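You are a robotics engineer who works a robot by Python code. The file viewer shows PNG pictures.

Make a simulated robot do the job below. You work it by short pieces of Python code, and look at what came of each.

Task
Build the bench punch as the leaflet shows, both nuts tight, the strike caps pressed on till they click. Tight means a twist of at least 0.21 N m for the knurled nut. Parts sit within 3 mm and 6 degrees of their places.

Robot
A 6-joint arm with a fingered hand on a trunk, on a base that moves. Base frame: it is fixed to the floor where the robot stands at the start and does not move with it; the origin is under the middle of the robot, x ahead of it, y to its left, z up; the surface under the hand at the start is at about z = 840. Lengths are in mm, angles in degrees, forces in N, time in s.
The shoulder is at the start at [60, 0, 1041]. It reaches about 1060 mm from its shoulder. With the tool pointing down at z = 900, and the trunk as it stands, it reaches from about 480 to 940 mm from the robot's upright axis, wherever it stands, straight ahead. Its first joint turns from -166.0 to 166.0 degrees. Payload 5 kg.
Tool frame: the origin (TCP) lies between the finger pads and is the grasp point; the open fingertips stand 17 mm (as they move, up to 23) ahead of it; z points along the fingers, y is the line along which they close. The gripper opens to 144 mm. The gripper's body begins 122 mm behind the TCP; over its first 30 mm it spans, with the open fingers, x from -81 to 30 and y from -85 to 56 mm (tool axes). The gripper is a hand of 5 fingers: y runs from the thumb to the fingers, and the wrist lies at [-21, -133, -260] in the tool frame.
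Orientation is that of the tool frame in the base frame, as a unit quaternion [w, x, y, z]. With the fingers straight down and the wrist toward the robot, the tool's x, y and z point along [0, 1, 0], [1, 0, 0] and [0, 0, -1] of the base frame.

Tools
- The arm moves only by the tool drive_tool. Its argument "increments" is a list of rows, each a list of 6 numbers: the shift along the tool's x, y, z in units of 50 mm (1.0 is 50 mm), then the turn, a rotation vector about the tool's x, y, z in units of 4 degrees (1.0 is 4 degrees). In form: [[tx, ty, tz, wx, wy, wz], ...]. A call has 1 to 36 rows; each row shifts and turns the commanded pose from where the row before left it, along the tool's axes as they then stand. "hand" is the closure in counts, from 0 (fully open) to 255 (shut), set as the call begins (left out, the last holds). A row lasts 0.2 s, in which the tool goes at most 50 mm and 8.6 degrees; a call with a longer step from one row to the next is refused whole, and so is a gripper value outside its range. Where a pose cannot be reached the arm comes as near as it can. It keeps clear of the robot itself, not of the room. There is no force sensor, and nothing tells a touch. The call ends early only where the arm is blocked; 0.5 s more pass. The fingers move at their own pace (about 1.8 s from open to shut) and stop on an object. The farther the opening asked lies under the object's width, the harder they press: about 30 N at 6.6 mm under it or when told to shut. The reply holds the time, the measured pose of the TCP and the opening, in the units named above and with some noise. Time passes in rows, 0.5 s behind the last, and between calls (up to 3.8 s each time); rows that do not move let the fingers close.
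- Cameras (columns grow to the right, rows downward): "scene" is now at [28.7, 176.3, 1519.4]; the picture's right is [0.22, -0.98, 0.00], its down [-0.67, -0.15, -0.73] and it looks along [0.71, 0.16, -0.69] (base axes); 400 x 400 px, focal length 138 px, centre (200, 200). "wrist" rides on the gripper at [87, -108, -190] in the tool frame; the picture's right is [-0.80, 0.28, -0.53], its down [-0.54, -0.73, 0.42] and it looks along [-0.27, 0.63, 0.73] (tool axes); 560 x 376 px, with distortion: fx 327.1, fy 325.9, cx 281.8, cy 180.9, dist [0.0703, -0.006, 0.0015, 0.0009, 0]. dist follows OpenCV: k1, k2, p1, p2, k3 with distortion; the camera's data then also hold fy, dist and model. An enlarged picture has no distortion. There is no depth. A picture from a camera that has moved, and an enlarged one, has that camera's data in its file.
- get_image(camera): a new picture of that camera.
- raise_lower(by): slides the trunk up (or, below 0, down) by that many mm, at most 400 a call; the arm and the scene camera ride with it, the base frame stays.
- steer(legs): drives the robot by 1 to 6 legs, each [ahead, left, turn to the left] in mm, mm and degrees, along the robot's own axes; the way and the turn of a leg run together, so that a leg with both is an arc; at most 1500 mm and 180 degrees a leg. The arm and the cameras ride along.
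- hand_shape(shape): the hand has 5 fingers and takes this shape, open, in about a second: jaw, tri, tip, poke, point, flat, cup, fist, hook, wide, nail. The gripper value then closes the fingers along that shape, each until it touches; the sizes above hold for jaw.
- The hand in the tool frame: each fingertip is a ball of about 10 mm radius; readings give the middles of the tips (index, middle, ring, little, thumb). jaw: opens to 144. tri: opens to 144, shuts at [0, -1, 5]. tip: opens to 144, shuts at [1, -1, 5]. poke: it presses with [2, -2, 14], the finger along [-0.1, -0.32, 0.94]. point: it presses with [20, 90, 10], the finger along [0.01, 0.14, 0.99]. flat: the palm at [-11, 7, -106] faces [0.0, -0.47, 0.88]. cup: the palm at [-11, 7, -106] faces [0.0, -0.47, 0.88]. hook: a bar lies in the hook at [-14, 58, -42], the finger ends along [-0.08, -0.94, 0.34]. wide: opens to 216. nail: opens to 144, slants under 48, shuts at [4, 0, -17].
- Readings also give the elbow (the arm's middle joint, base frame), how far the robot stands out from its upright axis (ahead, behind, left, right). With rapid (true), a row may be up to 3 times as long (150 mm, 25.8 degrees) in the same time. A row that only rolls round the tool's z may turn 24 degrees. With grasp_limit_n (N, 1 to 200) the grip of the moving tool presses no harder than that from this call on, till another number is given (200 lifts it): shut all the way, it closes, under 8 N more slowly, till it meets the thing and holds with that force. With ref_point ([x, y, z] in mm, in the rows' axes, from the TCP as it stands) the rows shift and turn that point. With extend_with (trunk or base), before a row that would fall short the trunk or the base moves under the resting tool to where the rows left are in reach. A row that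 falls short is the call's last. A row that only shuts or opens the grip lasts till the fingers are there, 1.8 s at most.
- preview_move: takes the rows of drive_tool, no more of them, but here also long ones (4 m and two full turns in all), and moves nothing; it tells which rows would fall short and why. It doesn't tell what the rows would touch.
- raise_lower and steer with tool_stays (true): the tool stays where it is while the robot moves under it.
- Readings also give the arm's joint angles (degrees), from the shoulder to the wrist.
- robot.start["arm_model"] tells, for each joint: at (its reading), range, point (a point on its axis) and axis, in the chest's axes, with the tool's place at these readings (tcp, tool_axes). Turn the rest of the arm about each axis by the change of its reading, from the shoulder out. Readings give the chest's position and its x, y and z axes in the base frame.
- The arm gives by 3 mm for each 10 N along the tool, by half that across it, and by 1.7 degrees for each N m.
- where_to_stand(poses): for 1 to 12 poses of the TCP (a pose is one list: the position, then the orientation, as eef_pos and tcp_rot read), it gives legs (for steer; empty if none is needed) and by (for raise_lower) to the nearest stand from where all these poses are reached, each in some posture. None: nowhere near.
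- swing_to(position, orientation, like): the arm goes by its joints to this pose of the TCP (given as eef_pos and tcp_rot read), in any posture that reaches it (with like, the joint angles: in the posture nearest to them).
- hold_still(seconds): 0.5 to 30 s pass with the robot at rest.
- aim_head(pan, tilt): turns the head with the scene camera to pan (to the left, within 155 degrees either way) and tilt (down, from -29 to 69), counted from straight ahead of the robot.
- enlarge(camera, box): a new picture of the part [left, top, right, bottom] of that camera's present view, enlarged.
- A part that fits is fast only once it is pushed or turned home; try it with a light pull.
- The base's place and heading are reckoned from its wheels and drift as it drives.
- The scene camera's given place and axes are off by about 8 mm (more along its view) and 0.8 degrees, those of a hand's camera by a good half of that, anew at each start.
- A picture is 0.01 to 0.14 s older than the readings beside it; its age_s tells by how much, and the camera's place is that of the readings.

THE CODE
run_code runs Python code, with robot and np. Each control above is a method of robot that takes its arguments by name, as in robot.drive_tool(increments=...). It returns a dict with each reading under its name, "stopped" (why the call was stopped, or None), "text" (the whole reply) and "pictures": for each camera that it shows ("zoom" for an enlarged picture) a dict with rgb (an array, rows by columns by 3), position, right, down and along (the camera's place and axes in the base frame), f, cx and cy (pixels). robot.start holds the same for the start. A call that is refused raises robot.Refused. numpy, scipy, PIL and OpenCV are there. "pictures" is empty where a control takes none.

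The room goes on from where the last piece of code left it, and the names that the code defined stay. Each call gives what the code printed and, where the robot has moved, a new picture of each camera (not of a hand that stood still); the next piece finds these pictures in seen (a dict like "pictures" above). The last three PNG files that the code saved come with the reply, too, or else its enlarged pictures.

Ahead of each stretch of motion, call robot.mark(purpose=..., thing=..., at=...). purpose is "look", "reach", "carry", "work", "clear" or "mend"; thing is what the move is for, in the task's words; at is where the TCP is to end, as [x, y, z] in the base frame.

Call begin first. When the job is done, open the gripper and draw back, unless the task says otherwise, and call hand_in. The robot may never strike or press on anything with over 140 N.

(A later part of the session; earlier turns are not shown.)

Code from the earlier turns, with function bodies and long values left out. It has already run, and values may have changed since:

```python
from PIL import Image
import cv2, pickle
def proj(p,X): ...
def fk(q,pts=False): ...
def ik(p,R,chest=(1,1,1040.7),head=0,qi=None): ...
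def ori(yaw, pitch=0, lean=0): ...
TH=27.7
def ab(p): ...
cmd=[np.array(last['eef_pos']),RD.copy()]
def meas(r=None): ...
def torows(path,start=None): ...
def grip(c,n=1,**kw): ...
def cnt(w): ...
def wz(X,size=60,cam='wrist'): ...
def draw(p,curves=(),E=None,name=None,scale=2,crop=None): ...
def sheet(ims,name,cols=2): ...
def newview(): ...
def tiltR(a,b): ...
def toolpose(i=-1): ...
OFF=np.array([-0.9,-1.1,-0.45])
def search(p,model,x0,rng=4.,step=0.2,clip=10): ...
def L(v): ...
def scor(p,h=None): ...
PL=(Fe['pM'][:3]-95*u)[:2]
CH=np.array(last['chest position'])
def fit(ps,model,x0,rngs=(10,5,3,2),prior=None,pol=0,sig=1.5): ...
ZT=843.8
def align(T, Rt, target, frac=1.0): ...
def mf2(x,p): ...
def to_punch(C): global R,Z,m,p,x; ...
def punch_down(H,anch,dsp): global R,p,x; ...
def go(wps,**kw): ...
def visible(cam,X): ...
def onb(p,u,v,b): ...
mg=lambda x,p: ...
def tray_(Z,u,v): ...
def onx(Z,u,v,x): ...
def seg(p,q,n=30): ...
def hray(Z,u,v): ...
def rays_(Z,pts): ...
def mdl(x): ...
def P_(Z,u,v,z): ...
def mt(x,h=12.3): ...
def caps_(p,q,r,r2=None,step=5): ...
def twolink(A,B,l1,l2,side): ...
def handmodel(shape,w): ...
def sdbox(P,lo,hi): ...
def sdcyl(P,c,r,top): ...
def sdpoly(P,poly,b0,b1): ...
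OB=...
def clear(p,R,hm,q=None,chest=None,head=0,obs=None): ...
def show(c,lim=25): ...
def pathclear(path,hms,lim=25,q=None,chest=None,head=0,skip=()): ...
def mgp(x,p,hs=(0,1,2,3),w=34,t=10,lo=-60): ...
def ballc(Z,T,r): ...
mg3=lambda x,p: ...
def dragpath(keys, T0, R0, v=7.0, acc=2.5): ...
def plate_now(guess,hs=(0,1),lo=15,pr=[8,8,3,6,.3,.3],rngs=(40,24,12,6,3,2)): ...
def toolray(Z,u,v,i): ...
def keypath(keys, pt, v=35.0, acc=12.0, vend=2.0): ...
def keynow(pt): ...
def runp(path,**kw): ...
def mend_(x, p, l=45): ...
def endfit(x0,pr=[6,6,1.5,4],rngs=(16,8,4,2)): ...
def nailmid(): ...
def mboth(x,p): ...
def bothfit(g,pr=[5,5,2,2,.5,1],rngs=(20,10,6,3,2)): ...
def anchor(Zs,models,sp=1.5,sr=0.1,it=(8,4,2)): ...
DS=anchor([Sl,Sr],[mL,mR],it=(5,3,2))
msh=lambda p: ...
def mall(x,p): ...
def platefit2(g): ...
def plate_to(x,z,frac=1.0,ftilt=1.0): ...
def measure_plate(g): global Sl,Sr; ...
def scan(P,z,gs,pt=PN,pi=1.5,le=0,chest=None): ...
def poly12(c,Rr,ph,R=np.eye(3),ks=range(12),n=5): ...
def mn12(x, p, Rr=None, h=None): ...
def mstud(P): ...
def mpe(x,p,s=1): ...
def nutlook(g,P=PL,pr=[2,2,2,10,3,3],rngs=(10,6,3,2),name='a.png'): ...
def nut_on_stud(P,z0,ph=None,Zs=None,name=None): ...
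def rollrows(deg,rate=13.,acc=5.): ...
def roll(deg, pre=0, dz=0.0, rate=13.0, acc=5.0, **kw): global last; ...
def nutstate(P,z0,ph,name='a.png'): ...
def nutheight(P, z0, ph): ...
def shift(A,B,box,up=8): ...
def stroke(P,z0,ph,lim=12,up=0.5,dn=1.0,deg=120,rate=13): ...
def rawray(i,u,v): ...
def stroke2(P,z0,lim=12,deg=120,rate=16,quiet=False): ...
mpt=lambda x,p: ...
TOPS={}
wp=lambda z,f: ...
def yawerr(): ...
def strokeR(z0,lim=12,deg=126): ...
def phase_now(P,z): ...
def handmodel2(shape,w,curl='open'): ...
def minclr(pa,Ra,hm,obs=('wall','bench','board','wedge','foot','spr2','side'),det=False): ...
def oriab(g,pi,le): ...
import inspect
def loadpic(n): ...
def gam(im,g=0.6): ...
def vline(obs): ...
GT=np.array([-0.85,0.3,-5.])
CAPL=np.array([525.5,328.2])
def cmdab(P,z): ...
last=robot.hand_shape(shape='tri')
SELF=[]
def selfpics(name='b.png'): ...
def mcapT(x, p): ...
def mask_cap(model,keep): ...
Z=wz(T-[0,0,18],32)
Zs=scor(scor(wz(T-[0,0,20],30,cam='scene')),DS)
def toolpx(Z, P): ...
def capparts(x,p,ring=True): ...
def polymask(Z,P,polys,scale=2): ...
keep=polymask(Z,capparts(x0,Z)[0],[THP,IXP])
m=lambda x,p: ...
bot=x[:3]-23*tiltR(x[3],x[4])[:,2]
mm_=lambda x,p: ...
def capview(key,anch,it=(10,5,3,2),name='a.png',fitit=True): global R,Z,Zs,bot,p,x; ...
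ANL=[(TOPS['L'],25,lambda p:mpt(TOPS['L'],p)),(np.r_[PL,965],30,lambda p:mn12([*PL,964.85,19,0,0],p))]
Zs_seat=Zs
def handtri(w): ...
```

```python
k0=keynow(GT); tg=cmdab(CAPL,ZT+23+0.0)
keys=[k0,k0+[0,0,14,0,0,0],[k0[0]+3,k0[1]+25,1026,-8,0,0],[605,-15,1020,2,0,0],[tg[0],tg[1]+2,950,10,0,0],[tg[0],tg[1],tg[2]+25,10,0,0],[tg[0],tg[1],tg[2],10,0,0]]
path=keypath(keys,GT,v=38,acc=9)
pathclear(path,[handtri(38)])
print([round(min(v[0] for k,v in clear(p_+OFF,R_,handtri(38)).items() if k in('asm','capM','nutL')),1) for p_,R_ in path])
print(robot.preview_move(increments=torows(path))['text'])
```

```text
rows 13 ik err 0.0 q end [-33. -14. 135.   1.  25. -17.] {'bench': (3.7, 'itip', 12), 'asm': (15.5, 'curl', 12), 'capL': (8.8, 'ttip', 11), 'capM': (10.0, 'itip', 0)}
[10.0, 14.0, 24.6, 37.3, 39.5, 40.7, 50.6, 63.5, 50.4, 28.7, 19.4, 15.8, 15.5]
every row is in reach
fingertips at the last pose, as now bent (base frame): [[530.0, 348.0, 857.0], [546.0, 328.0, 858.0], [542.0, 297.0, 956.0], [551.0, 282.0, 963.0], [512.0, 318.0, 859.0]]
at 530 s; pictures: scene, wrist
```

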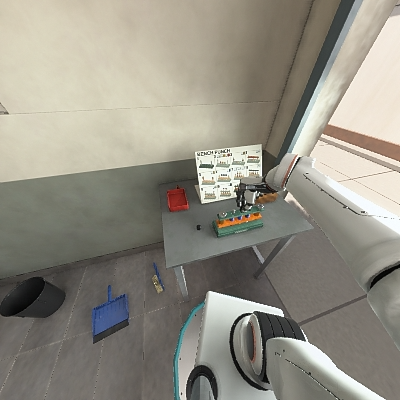

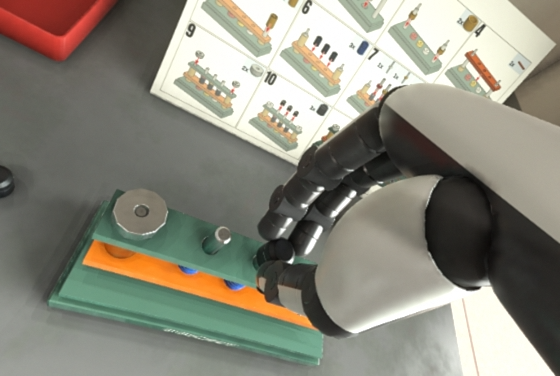

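```python
robot.mark(purpose='clear',thing='strike cap',at=L(cmd[0]+[0,0,35]))
grip(cnt(36),1,grasp_limit_n=25)
robot.mark(purpose='reach',thing='strike cap',at=L(path[-1][0]))
runp(path)
grip(255,1,grasp_limit_n=25)
print(last['fingertips']); newview()
Z=wz(np.r_[CAPL,ZT+12],30); Zs=scor(scor(wz(np.r_[CAPL,ZT+12],30,cam='scene')),DS)
ZsM=scor(scor(wz(np.r_[TOPS['M'][:2],965],30,cam='scene')),DS)
sheet([gam(draw(Z,[mcapT([*CAPL,ZT+23,0,0],Z)],scale=1.4)),gam(draw(Zs,[mcapT([*CAPL,ZT+23,0,0],Zs)],scale=2)),gam(draw(ZsM,[mcapT([*TOPS['M'][:2],985.7,0,0],ZsM)],scale=4))[400:1200,400:1200]],'b.png',3)
```

```text
t 531.6 pos [586.8 135.9 987. ] meas-cmd [-0.13 -0.71  2.04] rot [-0.07 -0.17  0.12] w 34.6 stop None
t 535.2 pos [525.8 328.6 863.1] meas-cmd [ 0.16 -1.19  0.85] rot [-0.1  -0.21 -0.01] w 34.7 stop None
t 536.5 pos [525.8 328.7 863.1] meas-cmd [ 0.16 -1.09  0.85] rot [-0.1  -0.21 -0.01] w 13.1 stop None
[[12.7, 16.1, 6.1], [-13.2, 15.5, 5.1], [-35.3, -10.2, -79.1], [-50.9, -12.3, -87.7], [-1.2, -18.1, 4.2]]
view 142 cam in tool [  86.66 -109.61 -189.81] drot [ 0.11 -0.01 -0.1 ]
at 537 s; pictures: scene, wrist
```

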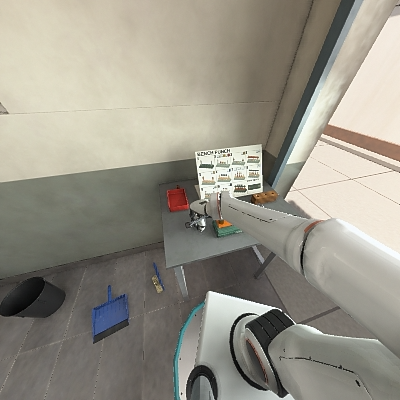

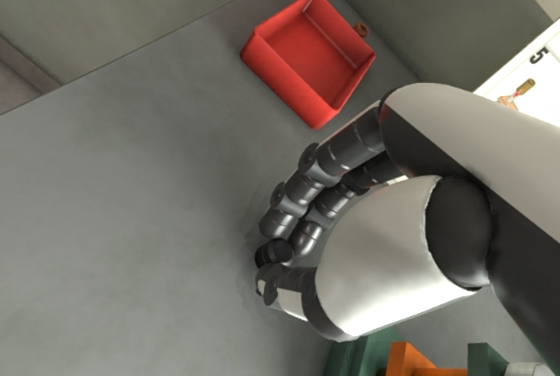

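```python
p,R=toolpose()
m=lambda x,p:tuple(v[keep] for v in capparts(x,p))
x,info=fit(Z,m,search(Z,m,[*CAPL,ZT+23,0,0],3,0.1),(8,5,3,2),prior=[9,9,.3,2,2]); print(x,info['inl'],info['n'])
held=R.T@(x[:3]-p); Rh=R.T@tiltR(x[3],x[4]); print(held)
Image.fromarray(gam(draw(Z,[m(x,Z)],scale=2))).save('a.png')
selfpics()
```

```text
[524.92 328.85 866.81  -0.1   -1.32] 49 76
[ 0.51  0.17 -4.32]
at 537 s; pictures: a.png, b.png
```

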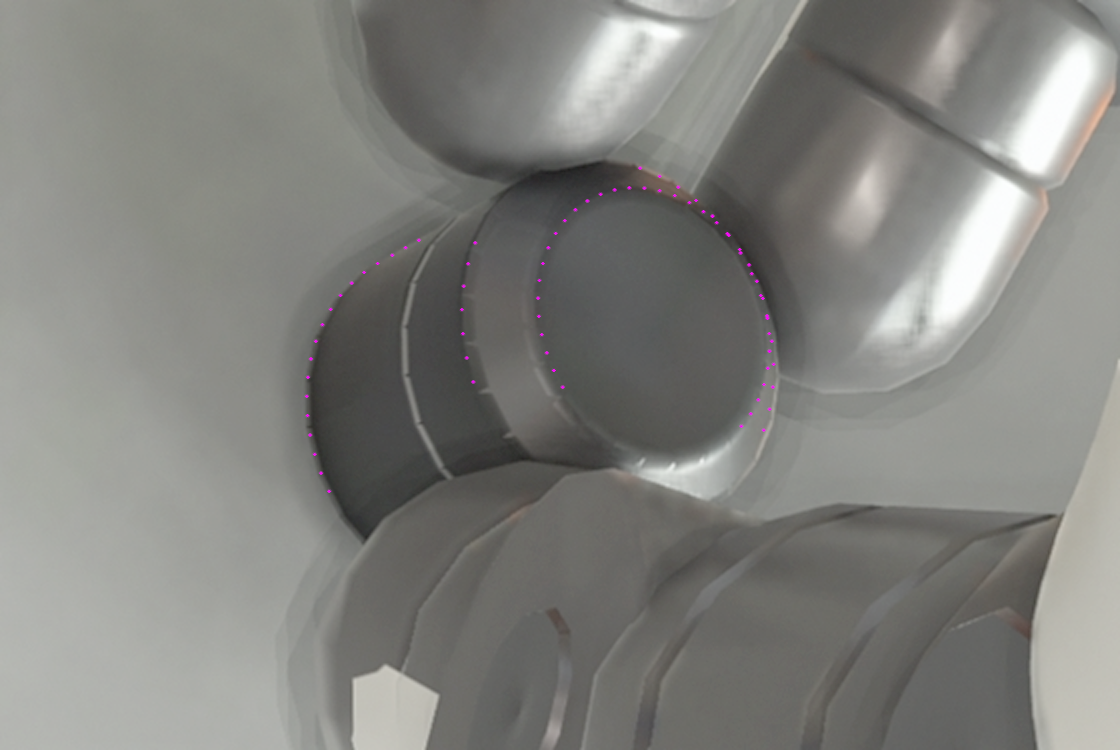

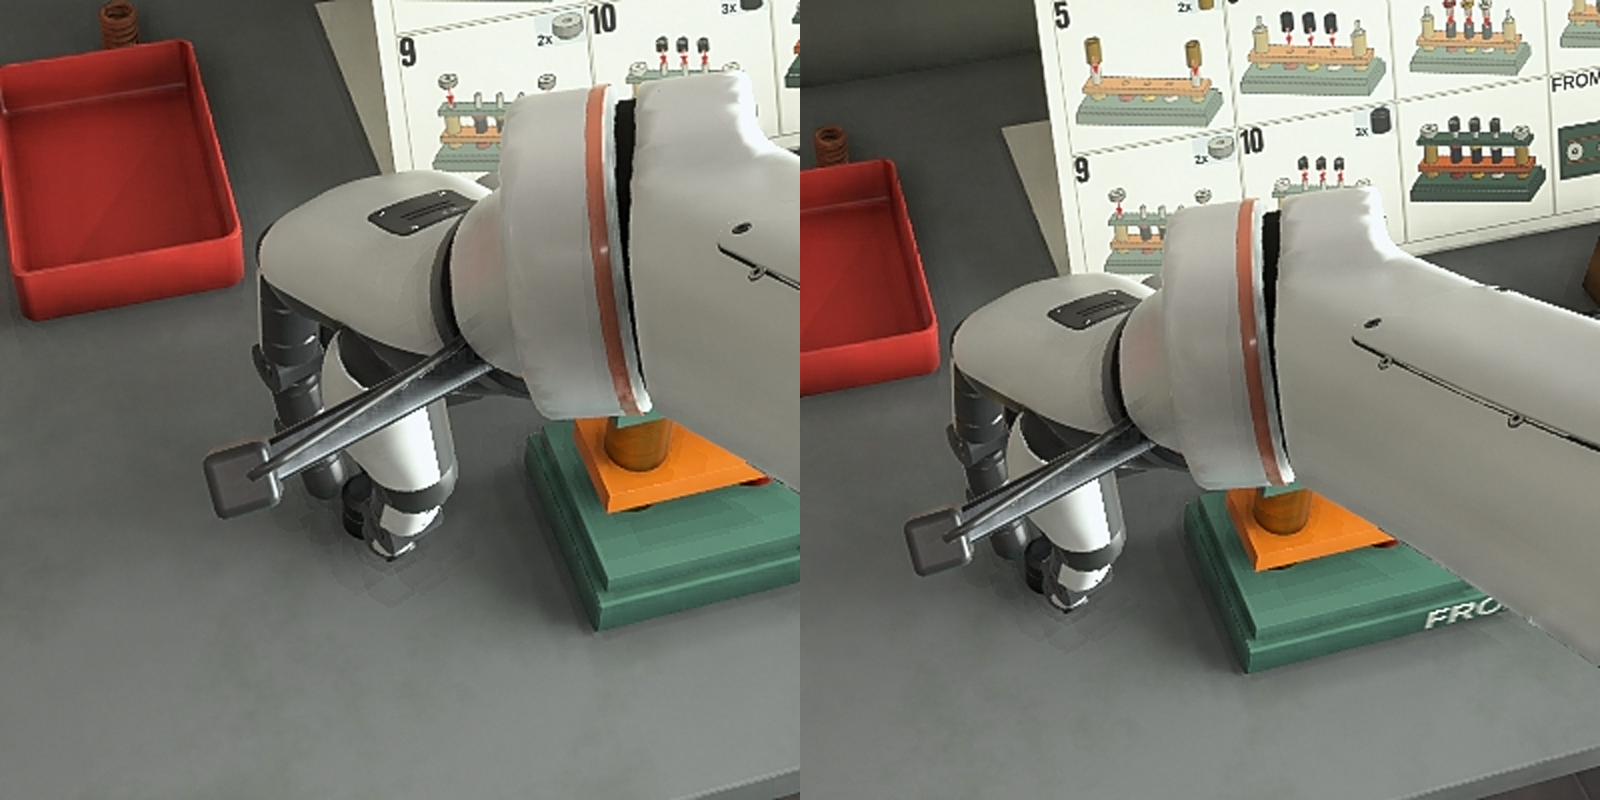

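```python
held=held+[-0.3,1.3,0]
k0=keynow(held); hv=cmdab(TOPS['L'][:2],974.7+23+5-0.8)
keys=[k0,k0+[0,0,30,0,0,0],[k0[0]-2,k0[1]-1,955,10,0,0],[600,-15,1014,10,0,0],[hv[0]+3,hv[1]+25,1016,10,0,0],[hv[0],hv[1],hv[2],10,0,0]]
path=keypath(keys,held,v=38,acc=10)
OB.pop('capL')
pathclear(path,[handtri(22)])
print([round(min(OB[k](ab(p_+OFF+R_@held-[0,0,12])[None])[0] for k in('asm','nutL')),1) for p_,R_ in path])
robot.mark(purpose='carry',thing='strike cap',at=L(path[-1][0]-[0,0,17]))
runp(path); newview(); print(last['fingertips'])
AN2=[(np.r_[PL,965],30,lambda p:mn12([*PL,964.85,19,0,0],p))]
capview('L',AN2)
print(TOPS['L'])
```

```text
rows 11 ik err 0.0 q end [ -3. -22. 122.  10.  59. -62.] {'bench': (10.5, 'itip', 0), 'asm': (14.7, 'itip', 10), 'capM': (19.1, 'itip', 10)}
[np.float64(70.6), np.float64(70.7), np.float64(76.6), np.float64(85.7), np.float64(73.9), np.float64(57.2), np.float64(39.4), np.float64(38.4), np.float64(30.4), np.float64(19.0), np.float64(14.9)]
t 539.2 pos [ 568.   171.4 1000.2] meas-cmd [-0.72 -0.8   2.17] rot [ 0.   -0.26 -0.01] w 9.3 stop None
view 143 cam in tool [  87.28 -108.55 -188.72] drot [ 0.05  0.13 -0.  ]
[[13.0, 14.3, 5.2], [-11.9, 15.2, 5.0], [-36.3, -5.8, -92.8], [-52.2, -7.2, -99.6], [-0.4, -15.9, 4.3]]
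view fit [-0.    0.   -0.   -0.57 -0.36  0.39] inl 87 120
pred [ 568.2   171.95 1003.21] tool-cmd [-0.65 -0.2   1.31]
cap [ 568.04  172.55 1002.94   -2.74   -3.07] 56 76 bot [569.27 171.45 980.  ] in tool [ 0.78  1.71 -4.05]
[568.86 172.16 974.62]
at 539 s; pictures: scene, wrist
```

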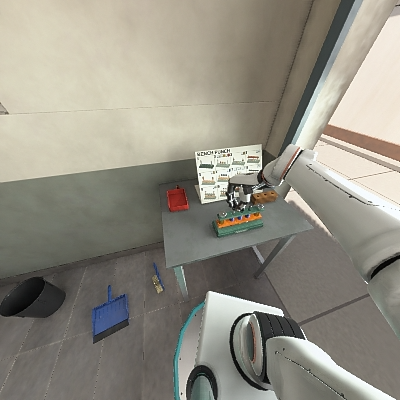

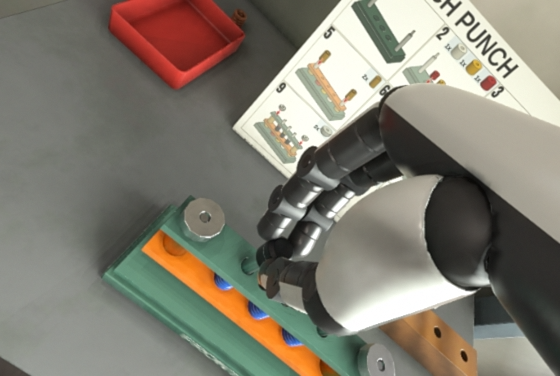

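View /workdir/runs/start0/a.png

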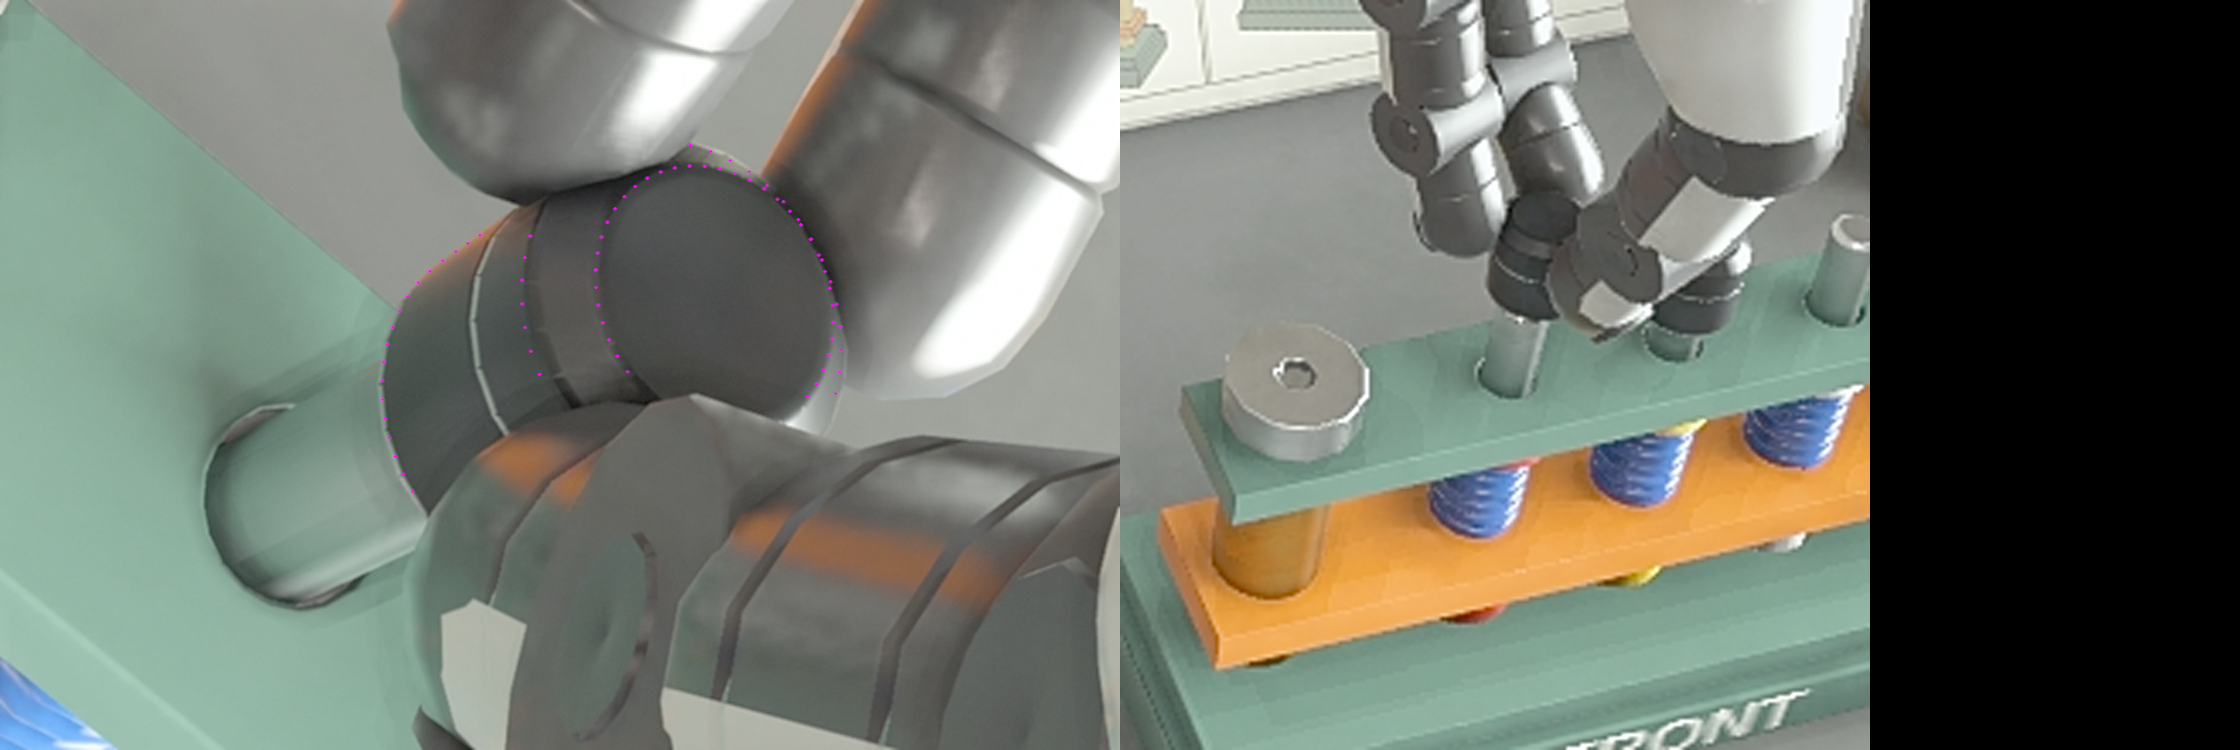

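```python
Rt=tiltR(x[3],x[4]); held=R.T@(x[:3]-p); Rh=R.T@Rt
t1,Rp=align(bot,Rt,np.r_[TOPS['L'][:2],bot[2]],0.65); print(t1-cmd[0])
dz=bot[2]-964.
robot.mark(purpose='carry',thing='strike cap',at=L(t1-[0,0,dz]))
go([(t1-[0,0,1.5],Rp,4,0),(t1-[0,0,dz],Rp,3)])
e=meas()[0]-cmd[0]
if e[2]<3.5:
    robot.mark(purpose='work',thing='strike cap',at=L(cmd[0]-[0,0,12]))
    go([(cmd[0]-[0,0,12],None,3)])
newview(); print(last['fingertips'])
Zs_seat=scor(scor(wz(np.r_[TOPS['L'][:2],950],30,cam='scene')),DS)
Z=wz(np.r_[TOPS['L'][:2],970],32)
sheet([cv2.resize(gam(Z['rgb']),None,fx=2,fy=2),gam(draw(Zs_seat,[mcapT([*TOPS[k][:2],985.7,0,0],Zs_seat) for k in 'LM'],scale=5))[600:1350,600:1500]],'b.png')
```

```text
[0.24 0.12 0.04]
t 541.3 pos [569.3 171.  984.1] meas-cmd [ 0.33 -1.31  2.03] rot [-0.1  -0.14  0.09] w 9.2 stop None
t 542.6 pos [569.1 171.8 982. ] meas-cmd [ 0.13 -0.51 11.93] rot [ 0.11 -0.75 -0.07] w 10.9 stop None
view 144 cam in tool [  85.86 -109.6  -188.59] drot [-0.04  0.13 -0.13]
[[13.6, 13.7, 5.2], [-12.9, 14.4, 4.1], [-36.3, -5.8, -92.8], [-52.2, -7.2, -99.6], [-0.1, -17.5, 4.0]]
at 543 s; pictures: scene, wrist
```

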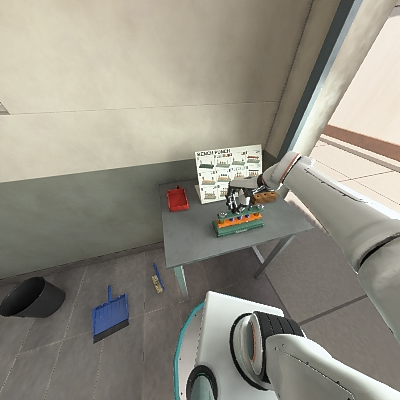

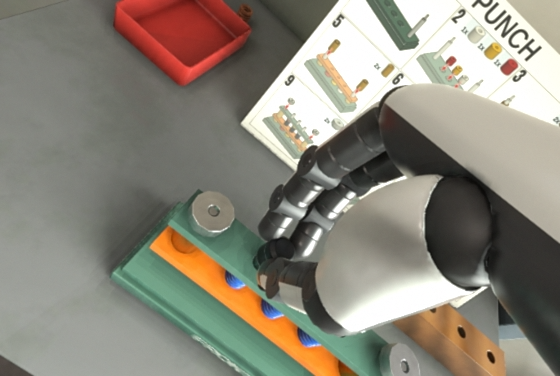

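View /workdir/runs/start0/b.png

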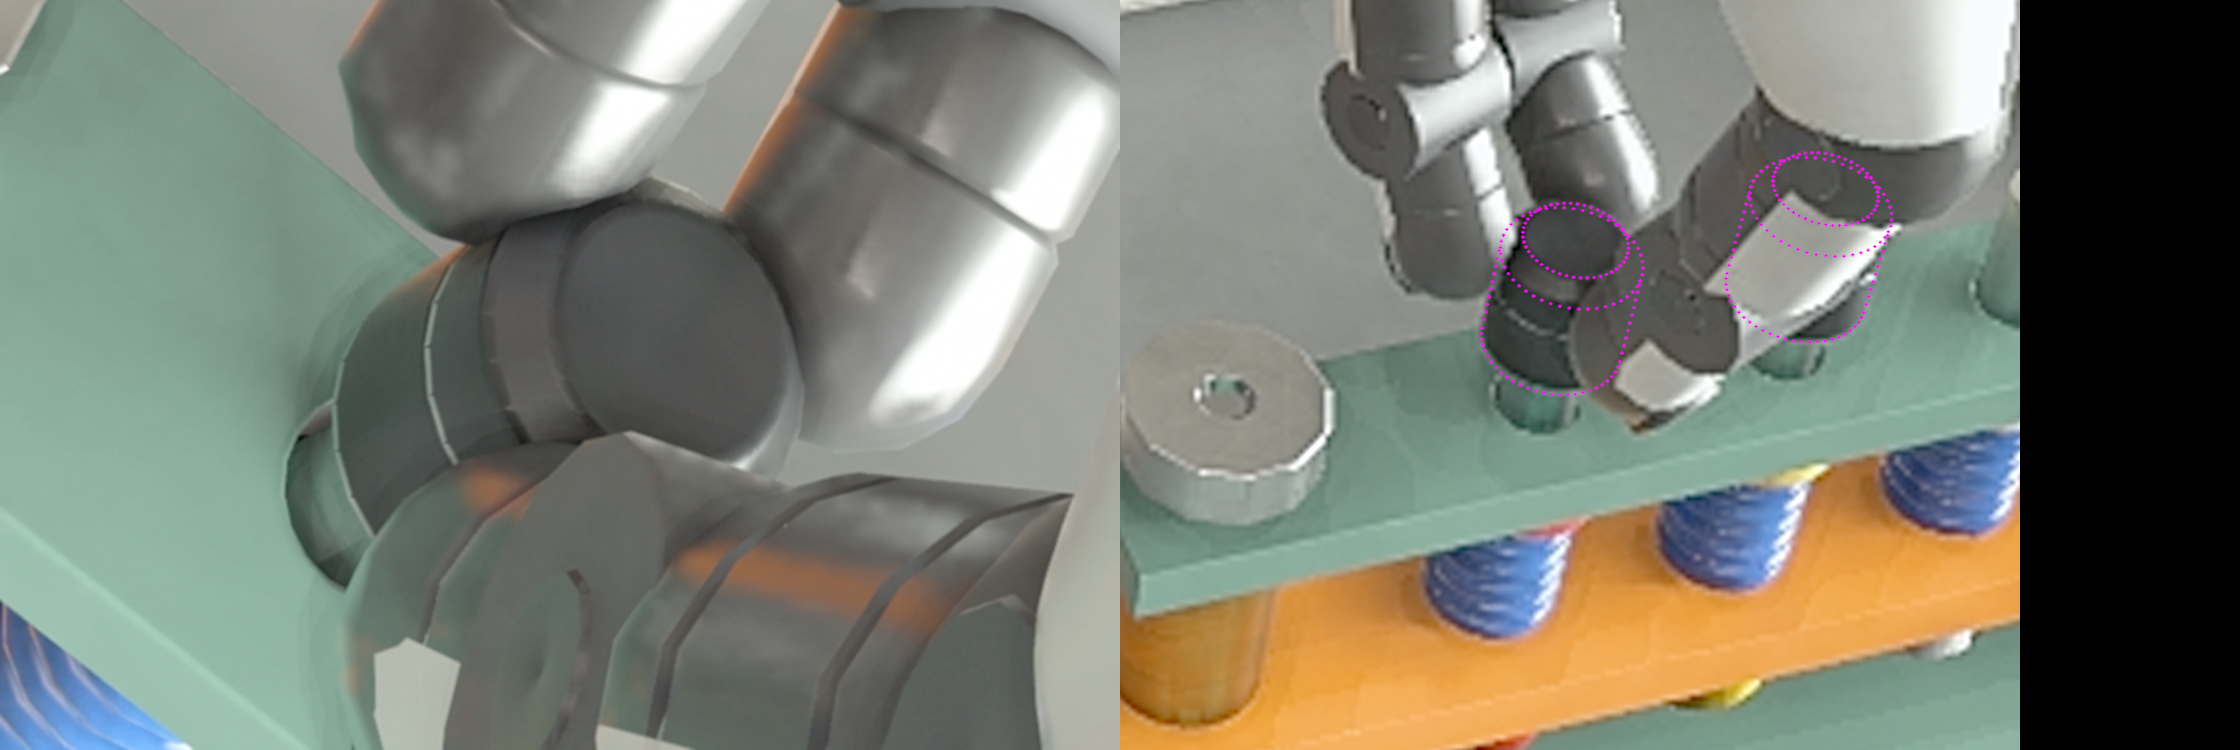

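```python
robot.mark(purpose='work',thing='strike cap',at=L(cmd[0]+[0,0,16]))
go([(cmd[0]+[0,0,10.5],None,5)])
go([(cmd[0]+[0,0,5],None,2)],hand=255,grasp_limit_n=5)
newview(); print(last['fingertips'])
Zs=scor(scor(wz(np.r_[TOPS['L'][:2],950],30,cam='scene')),DS)
sheet([gam(draw(Z_,[mcapT([*TOPS[k][:2],985.7,0,0],Z_) for k in 'LM'],scale=5))[600:1350,600:1500] for Z_ in (Zs_seat,Zs)],'b.png')
```

```text
t 543.6 pos [568.7 171.4 982.4] meas-cmd [-0.27 -0.91  1.83] rot [-0.1  -0.39 -0.07] w 10.8 stop None
t 544.7 pos [567.4 171.7 984.7] meas-cmd [-1.57 -0.61 -0.87] rot [-0.25 -0.19 -0.06] w 10.5 stop None
view 145 cam in tool [  86.93 -108.65 -189.01] drot [0.11 0.11 0.04]
[[12.9, 15.3, 5.3], [-13.3, 16.1, 4.8], [-36.3, -5.8, -92.8], [-52.2, -7.2, -99.6], [0.1, -17.8, 3.5]]
at 545 s; pictures: scene, wrist, b.png
```

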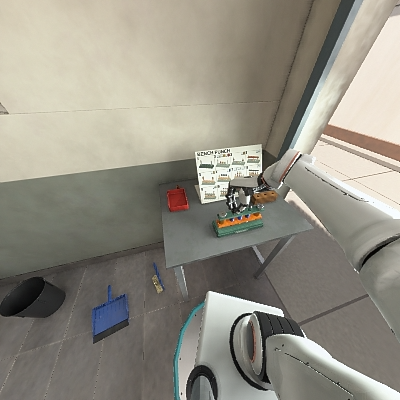

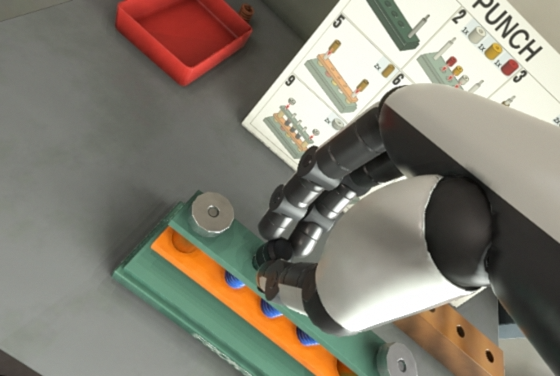

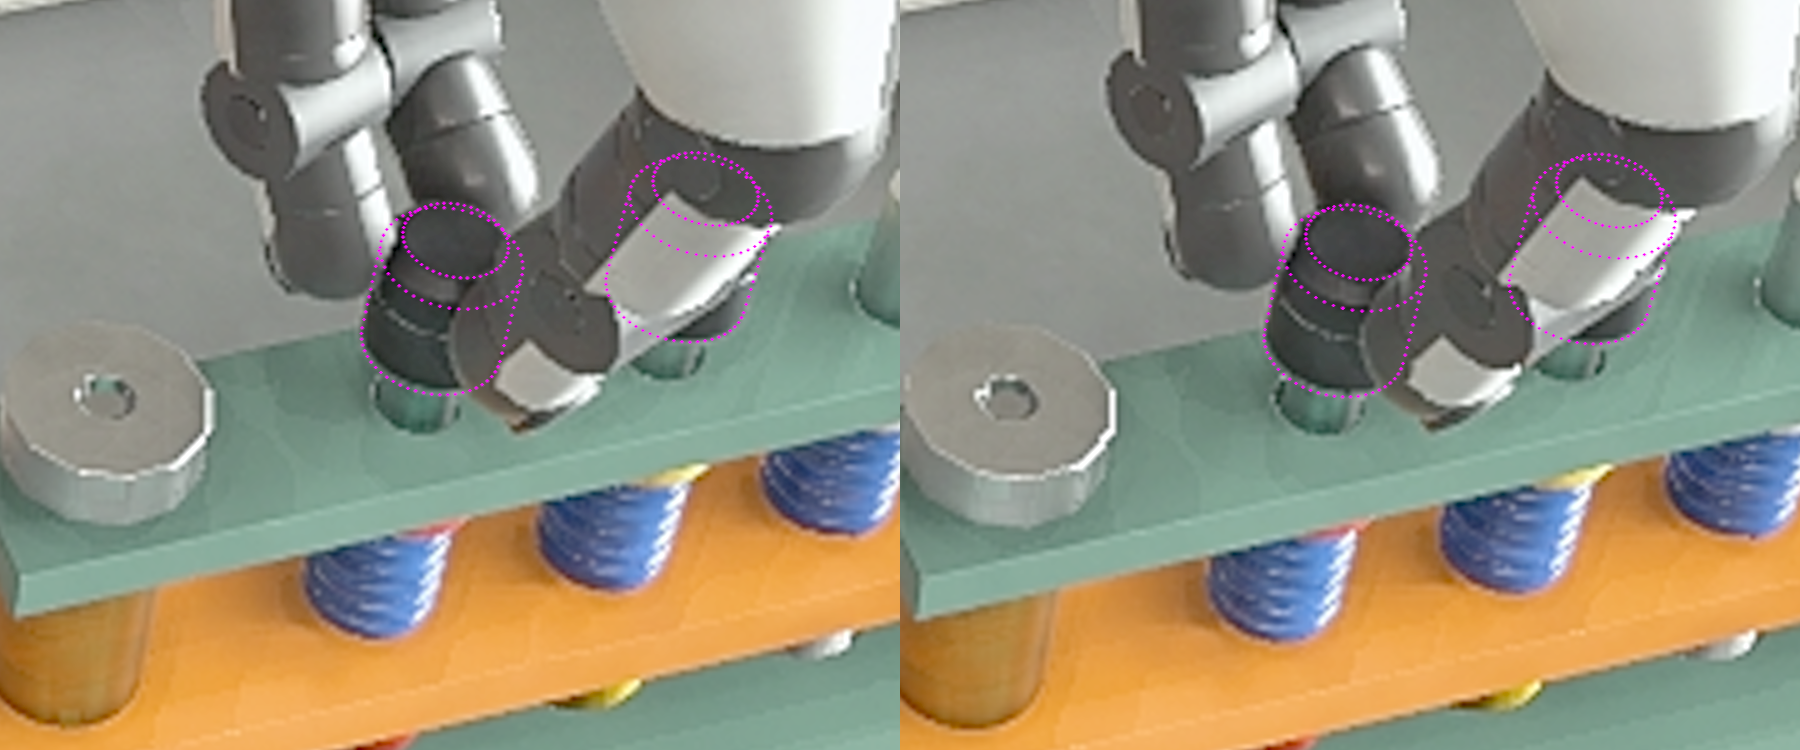

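View /workdir/runs/start0/b.png

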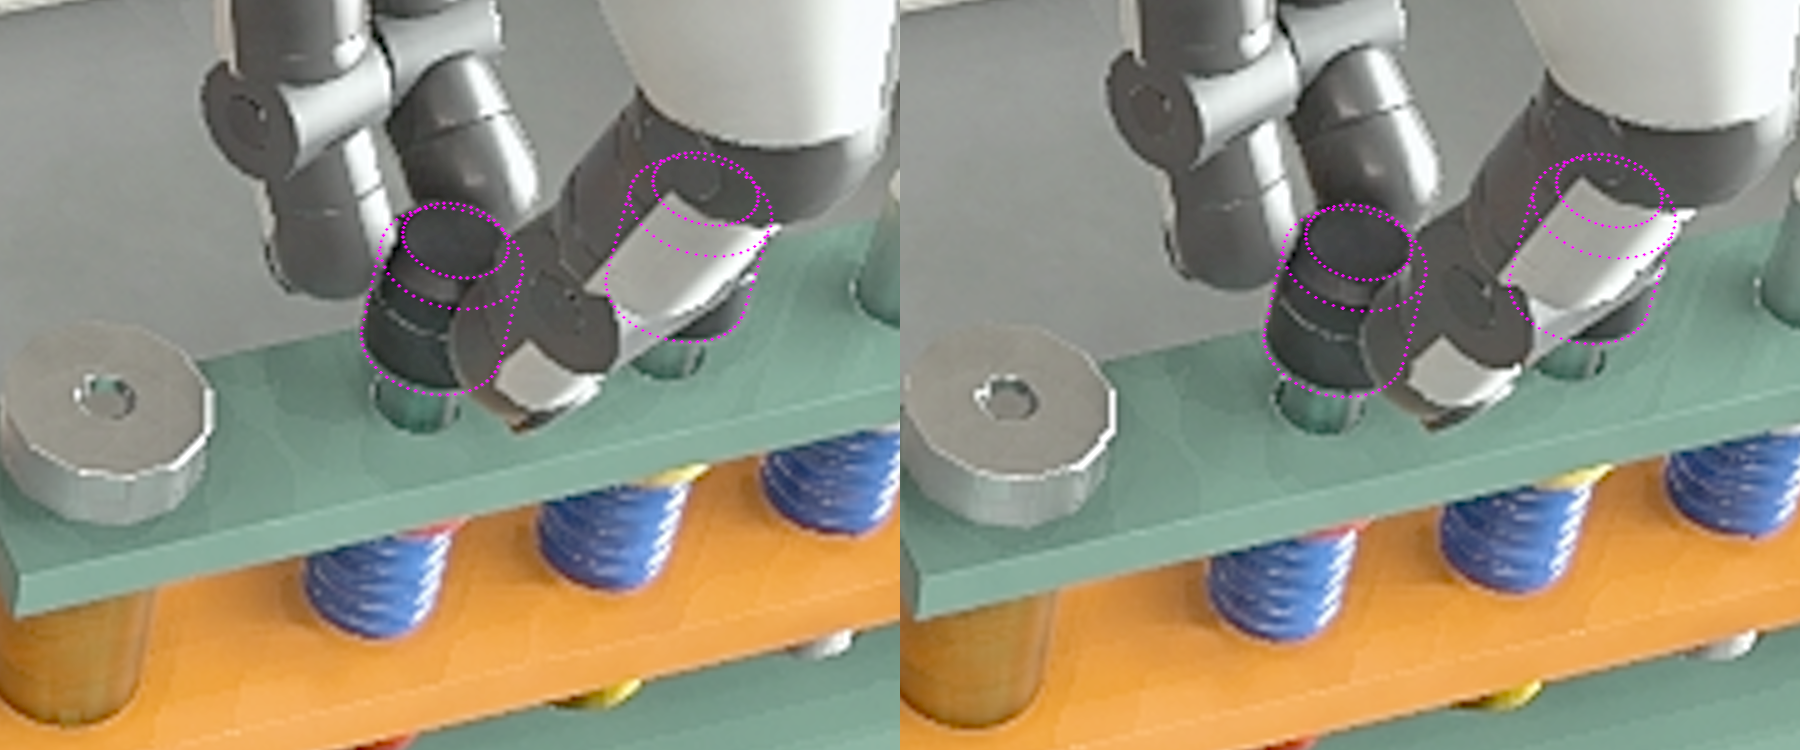

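```python
selfpics('c.png')
def drawS(Z,P,r,scale=2,col=(255,0,255),im=None):
    if im is None: im=cv2.resize(Z['rgb'],None,fx=scale,fy=scale,interpolation=cv2.INTER_CUBIC)
    H,W_=im.shape[:2]; M=np.zeros((H,W_),np.uint8)
    for c,rr in zip(P,r):
        d=c-Z['position']; D=np.linalg.norm(d)
        if d@Z['along']<rr*1.5: continue
        uv=proj(Z,ballc(Z,c-d/D*rr*rr/D,rr*np.sqrt(1-rr*rr/D/D)))*scale
        cv2.fillPoly(M,[uv.astype(np.int32)],255)
    cs,_=cv2.findContours(M,cv2.RETR_LIST,cv2.CHAIN_APPROX_NONE); cv2.drawContours(im,cs,-1,col,1); return im
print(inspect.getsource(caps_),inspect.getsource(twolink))
ims=[]
for s_ in SELF:
    S,N=handtri(max(s_['w'],0)+6); P=s_['p']+S[:,:3]@s_['R'].T; r=S[:,3]
    J=fk(s_['q'],True)[2]+s_['CH']; A=np.array(caps_(J[4],J[3],48,56,25)+caps_(J[3],J[2],60,72,25))
    for Z_ in s_['Zs']:
        im=drawS(Z_,P,r); ims.append(drawS(Z_,A[:,:3],A[:,3],im=im,col=(0,200,255)))
sheet(ims,'a.png',2)
```

```text
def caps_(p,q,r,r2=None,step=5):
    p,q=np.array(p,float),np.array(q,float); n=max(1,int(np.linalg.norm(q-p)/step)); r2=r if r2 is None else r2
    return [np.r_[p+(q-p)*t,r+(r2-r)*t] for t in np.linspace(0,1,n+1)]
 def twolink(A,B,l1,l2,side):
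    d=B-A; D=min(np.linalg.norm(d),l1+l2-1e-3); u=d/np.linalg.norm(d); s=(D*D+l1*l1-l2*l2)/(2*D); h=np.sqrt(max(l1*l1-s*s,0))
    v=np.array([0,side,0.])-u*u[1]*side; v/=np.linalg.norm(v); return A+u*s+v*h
at 545 s; pictures: c.png
```

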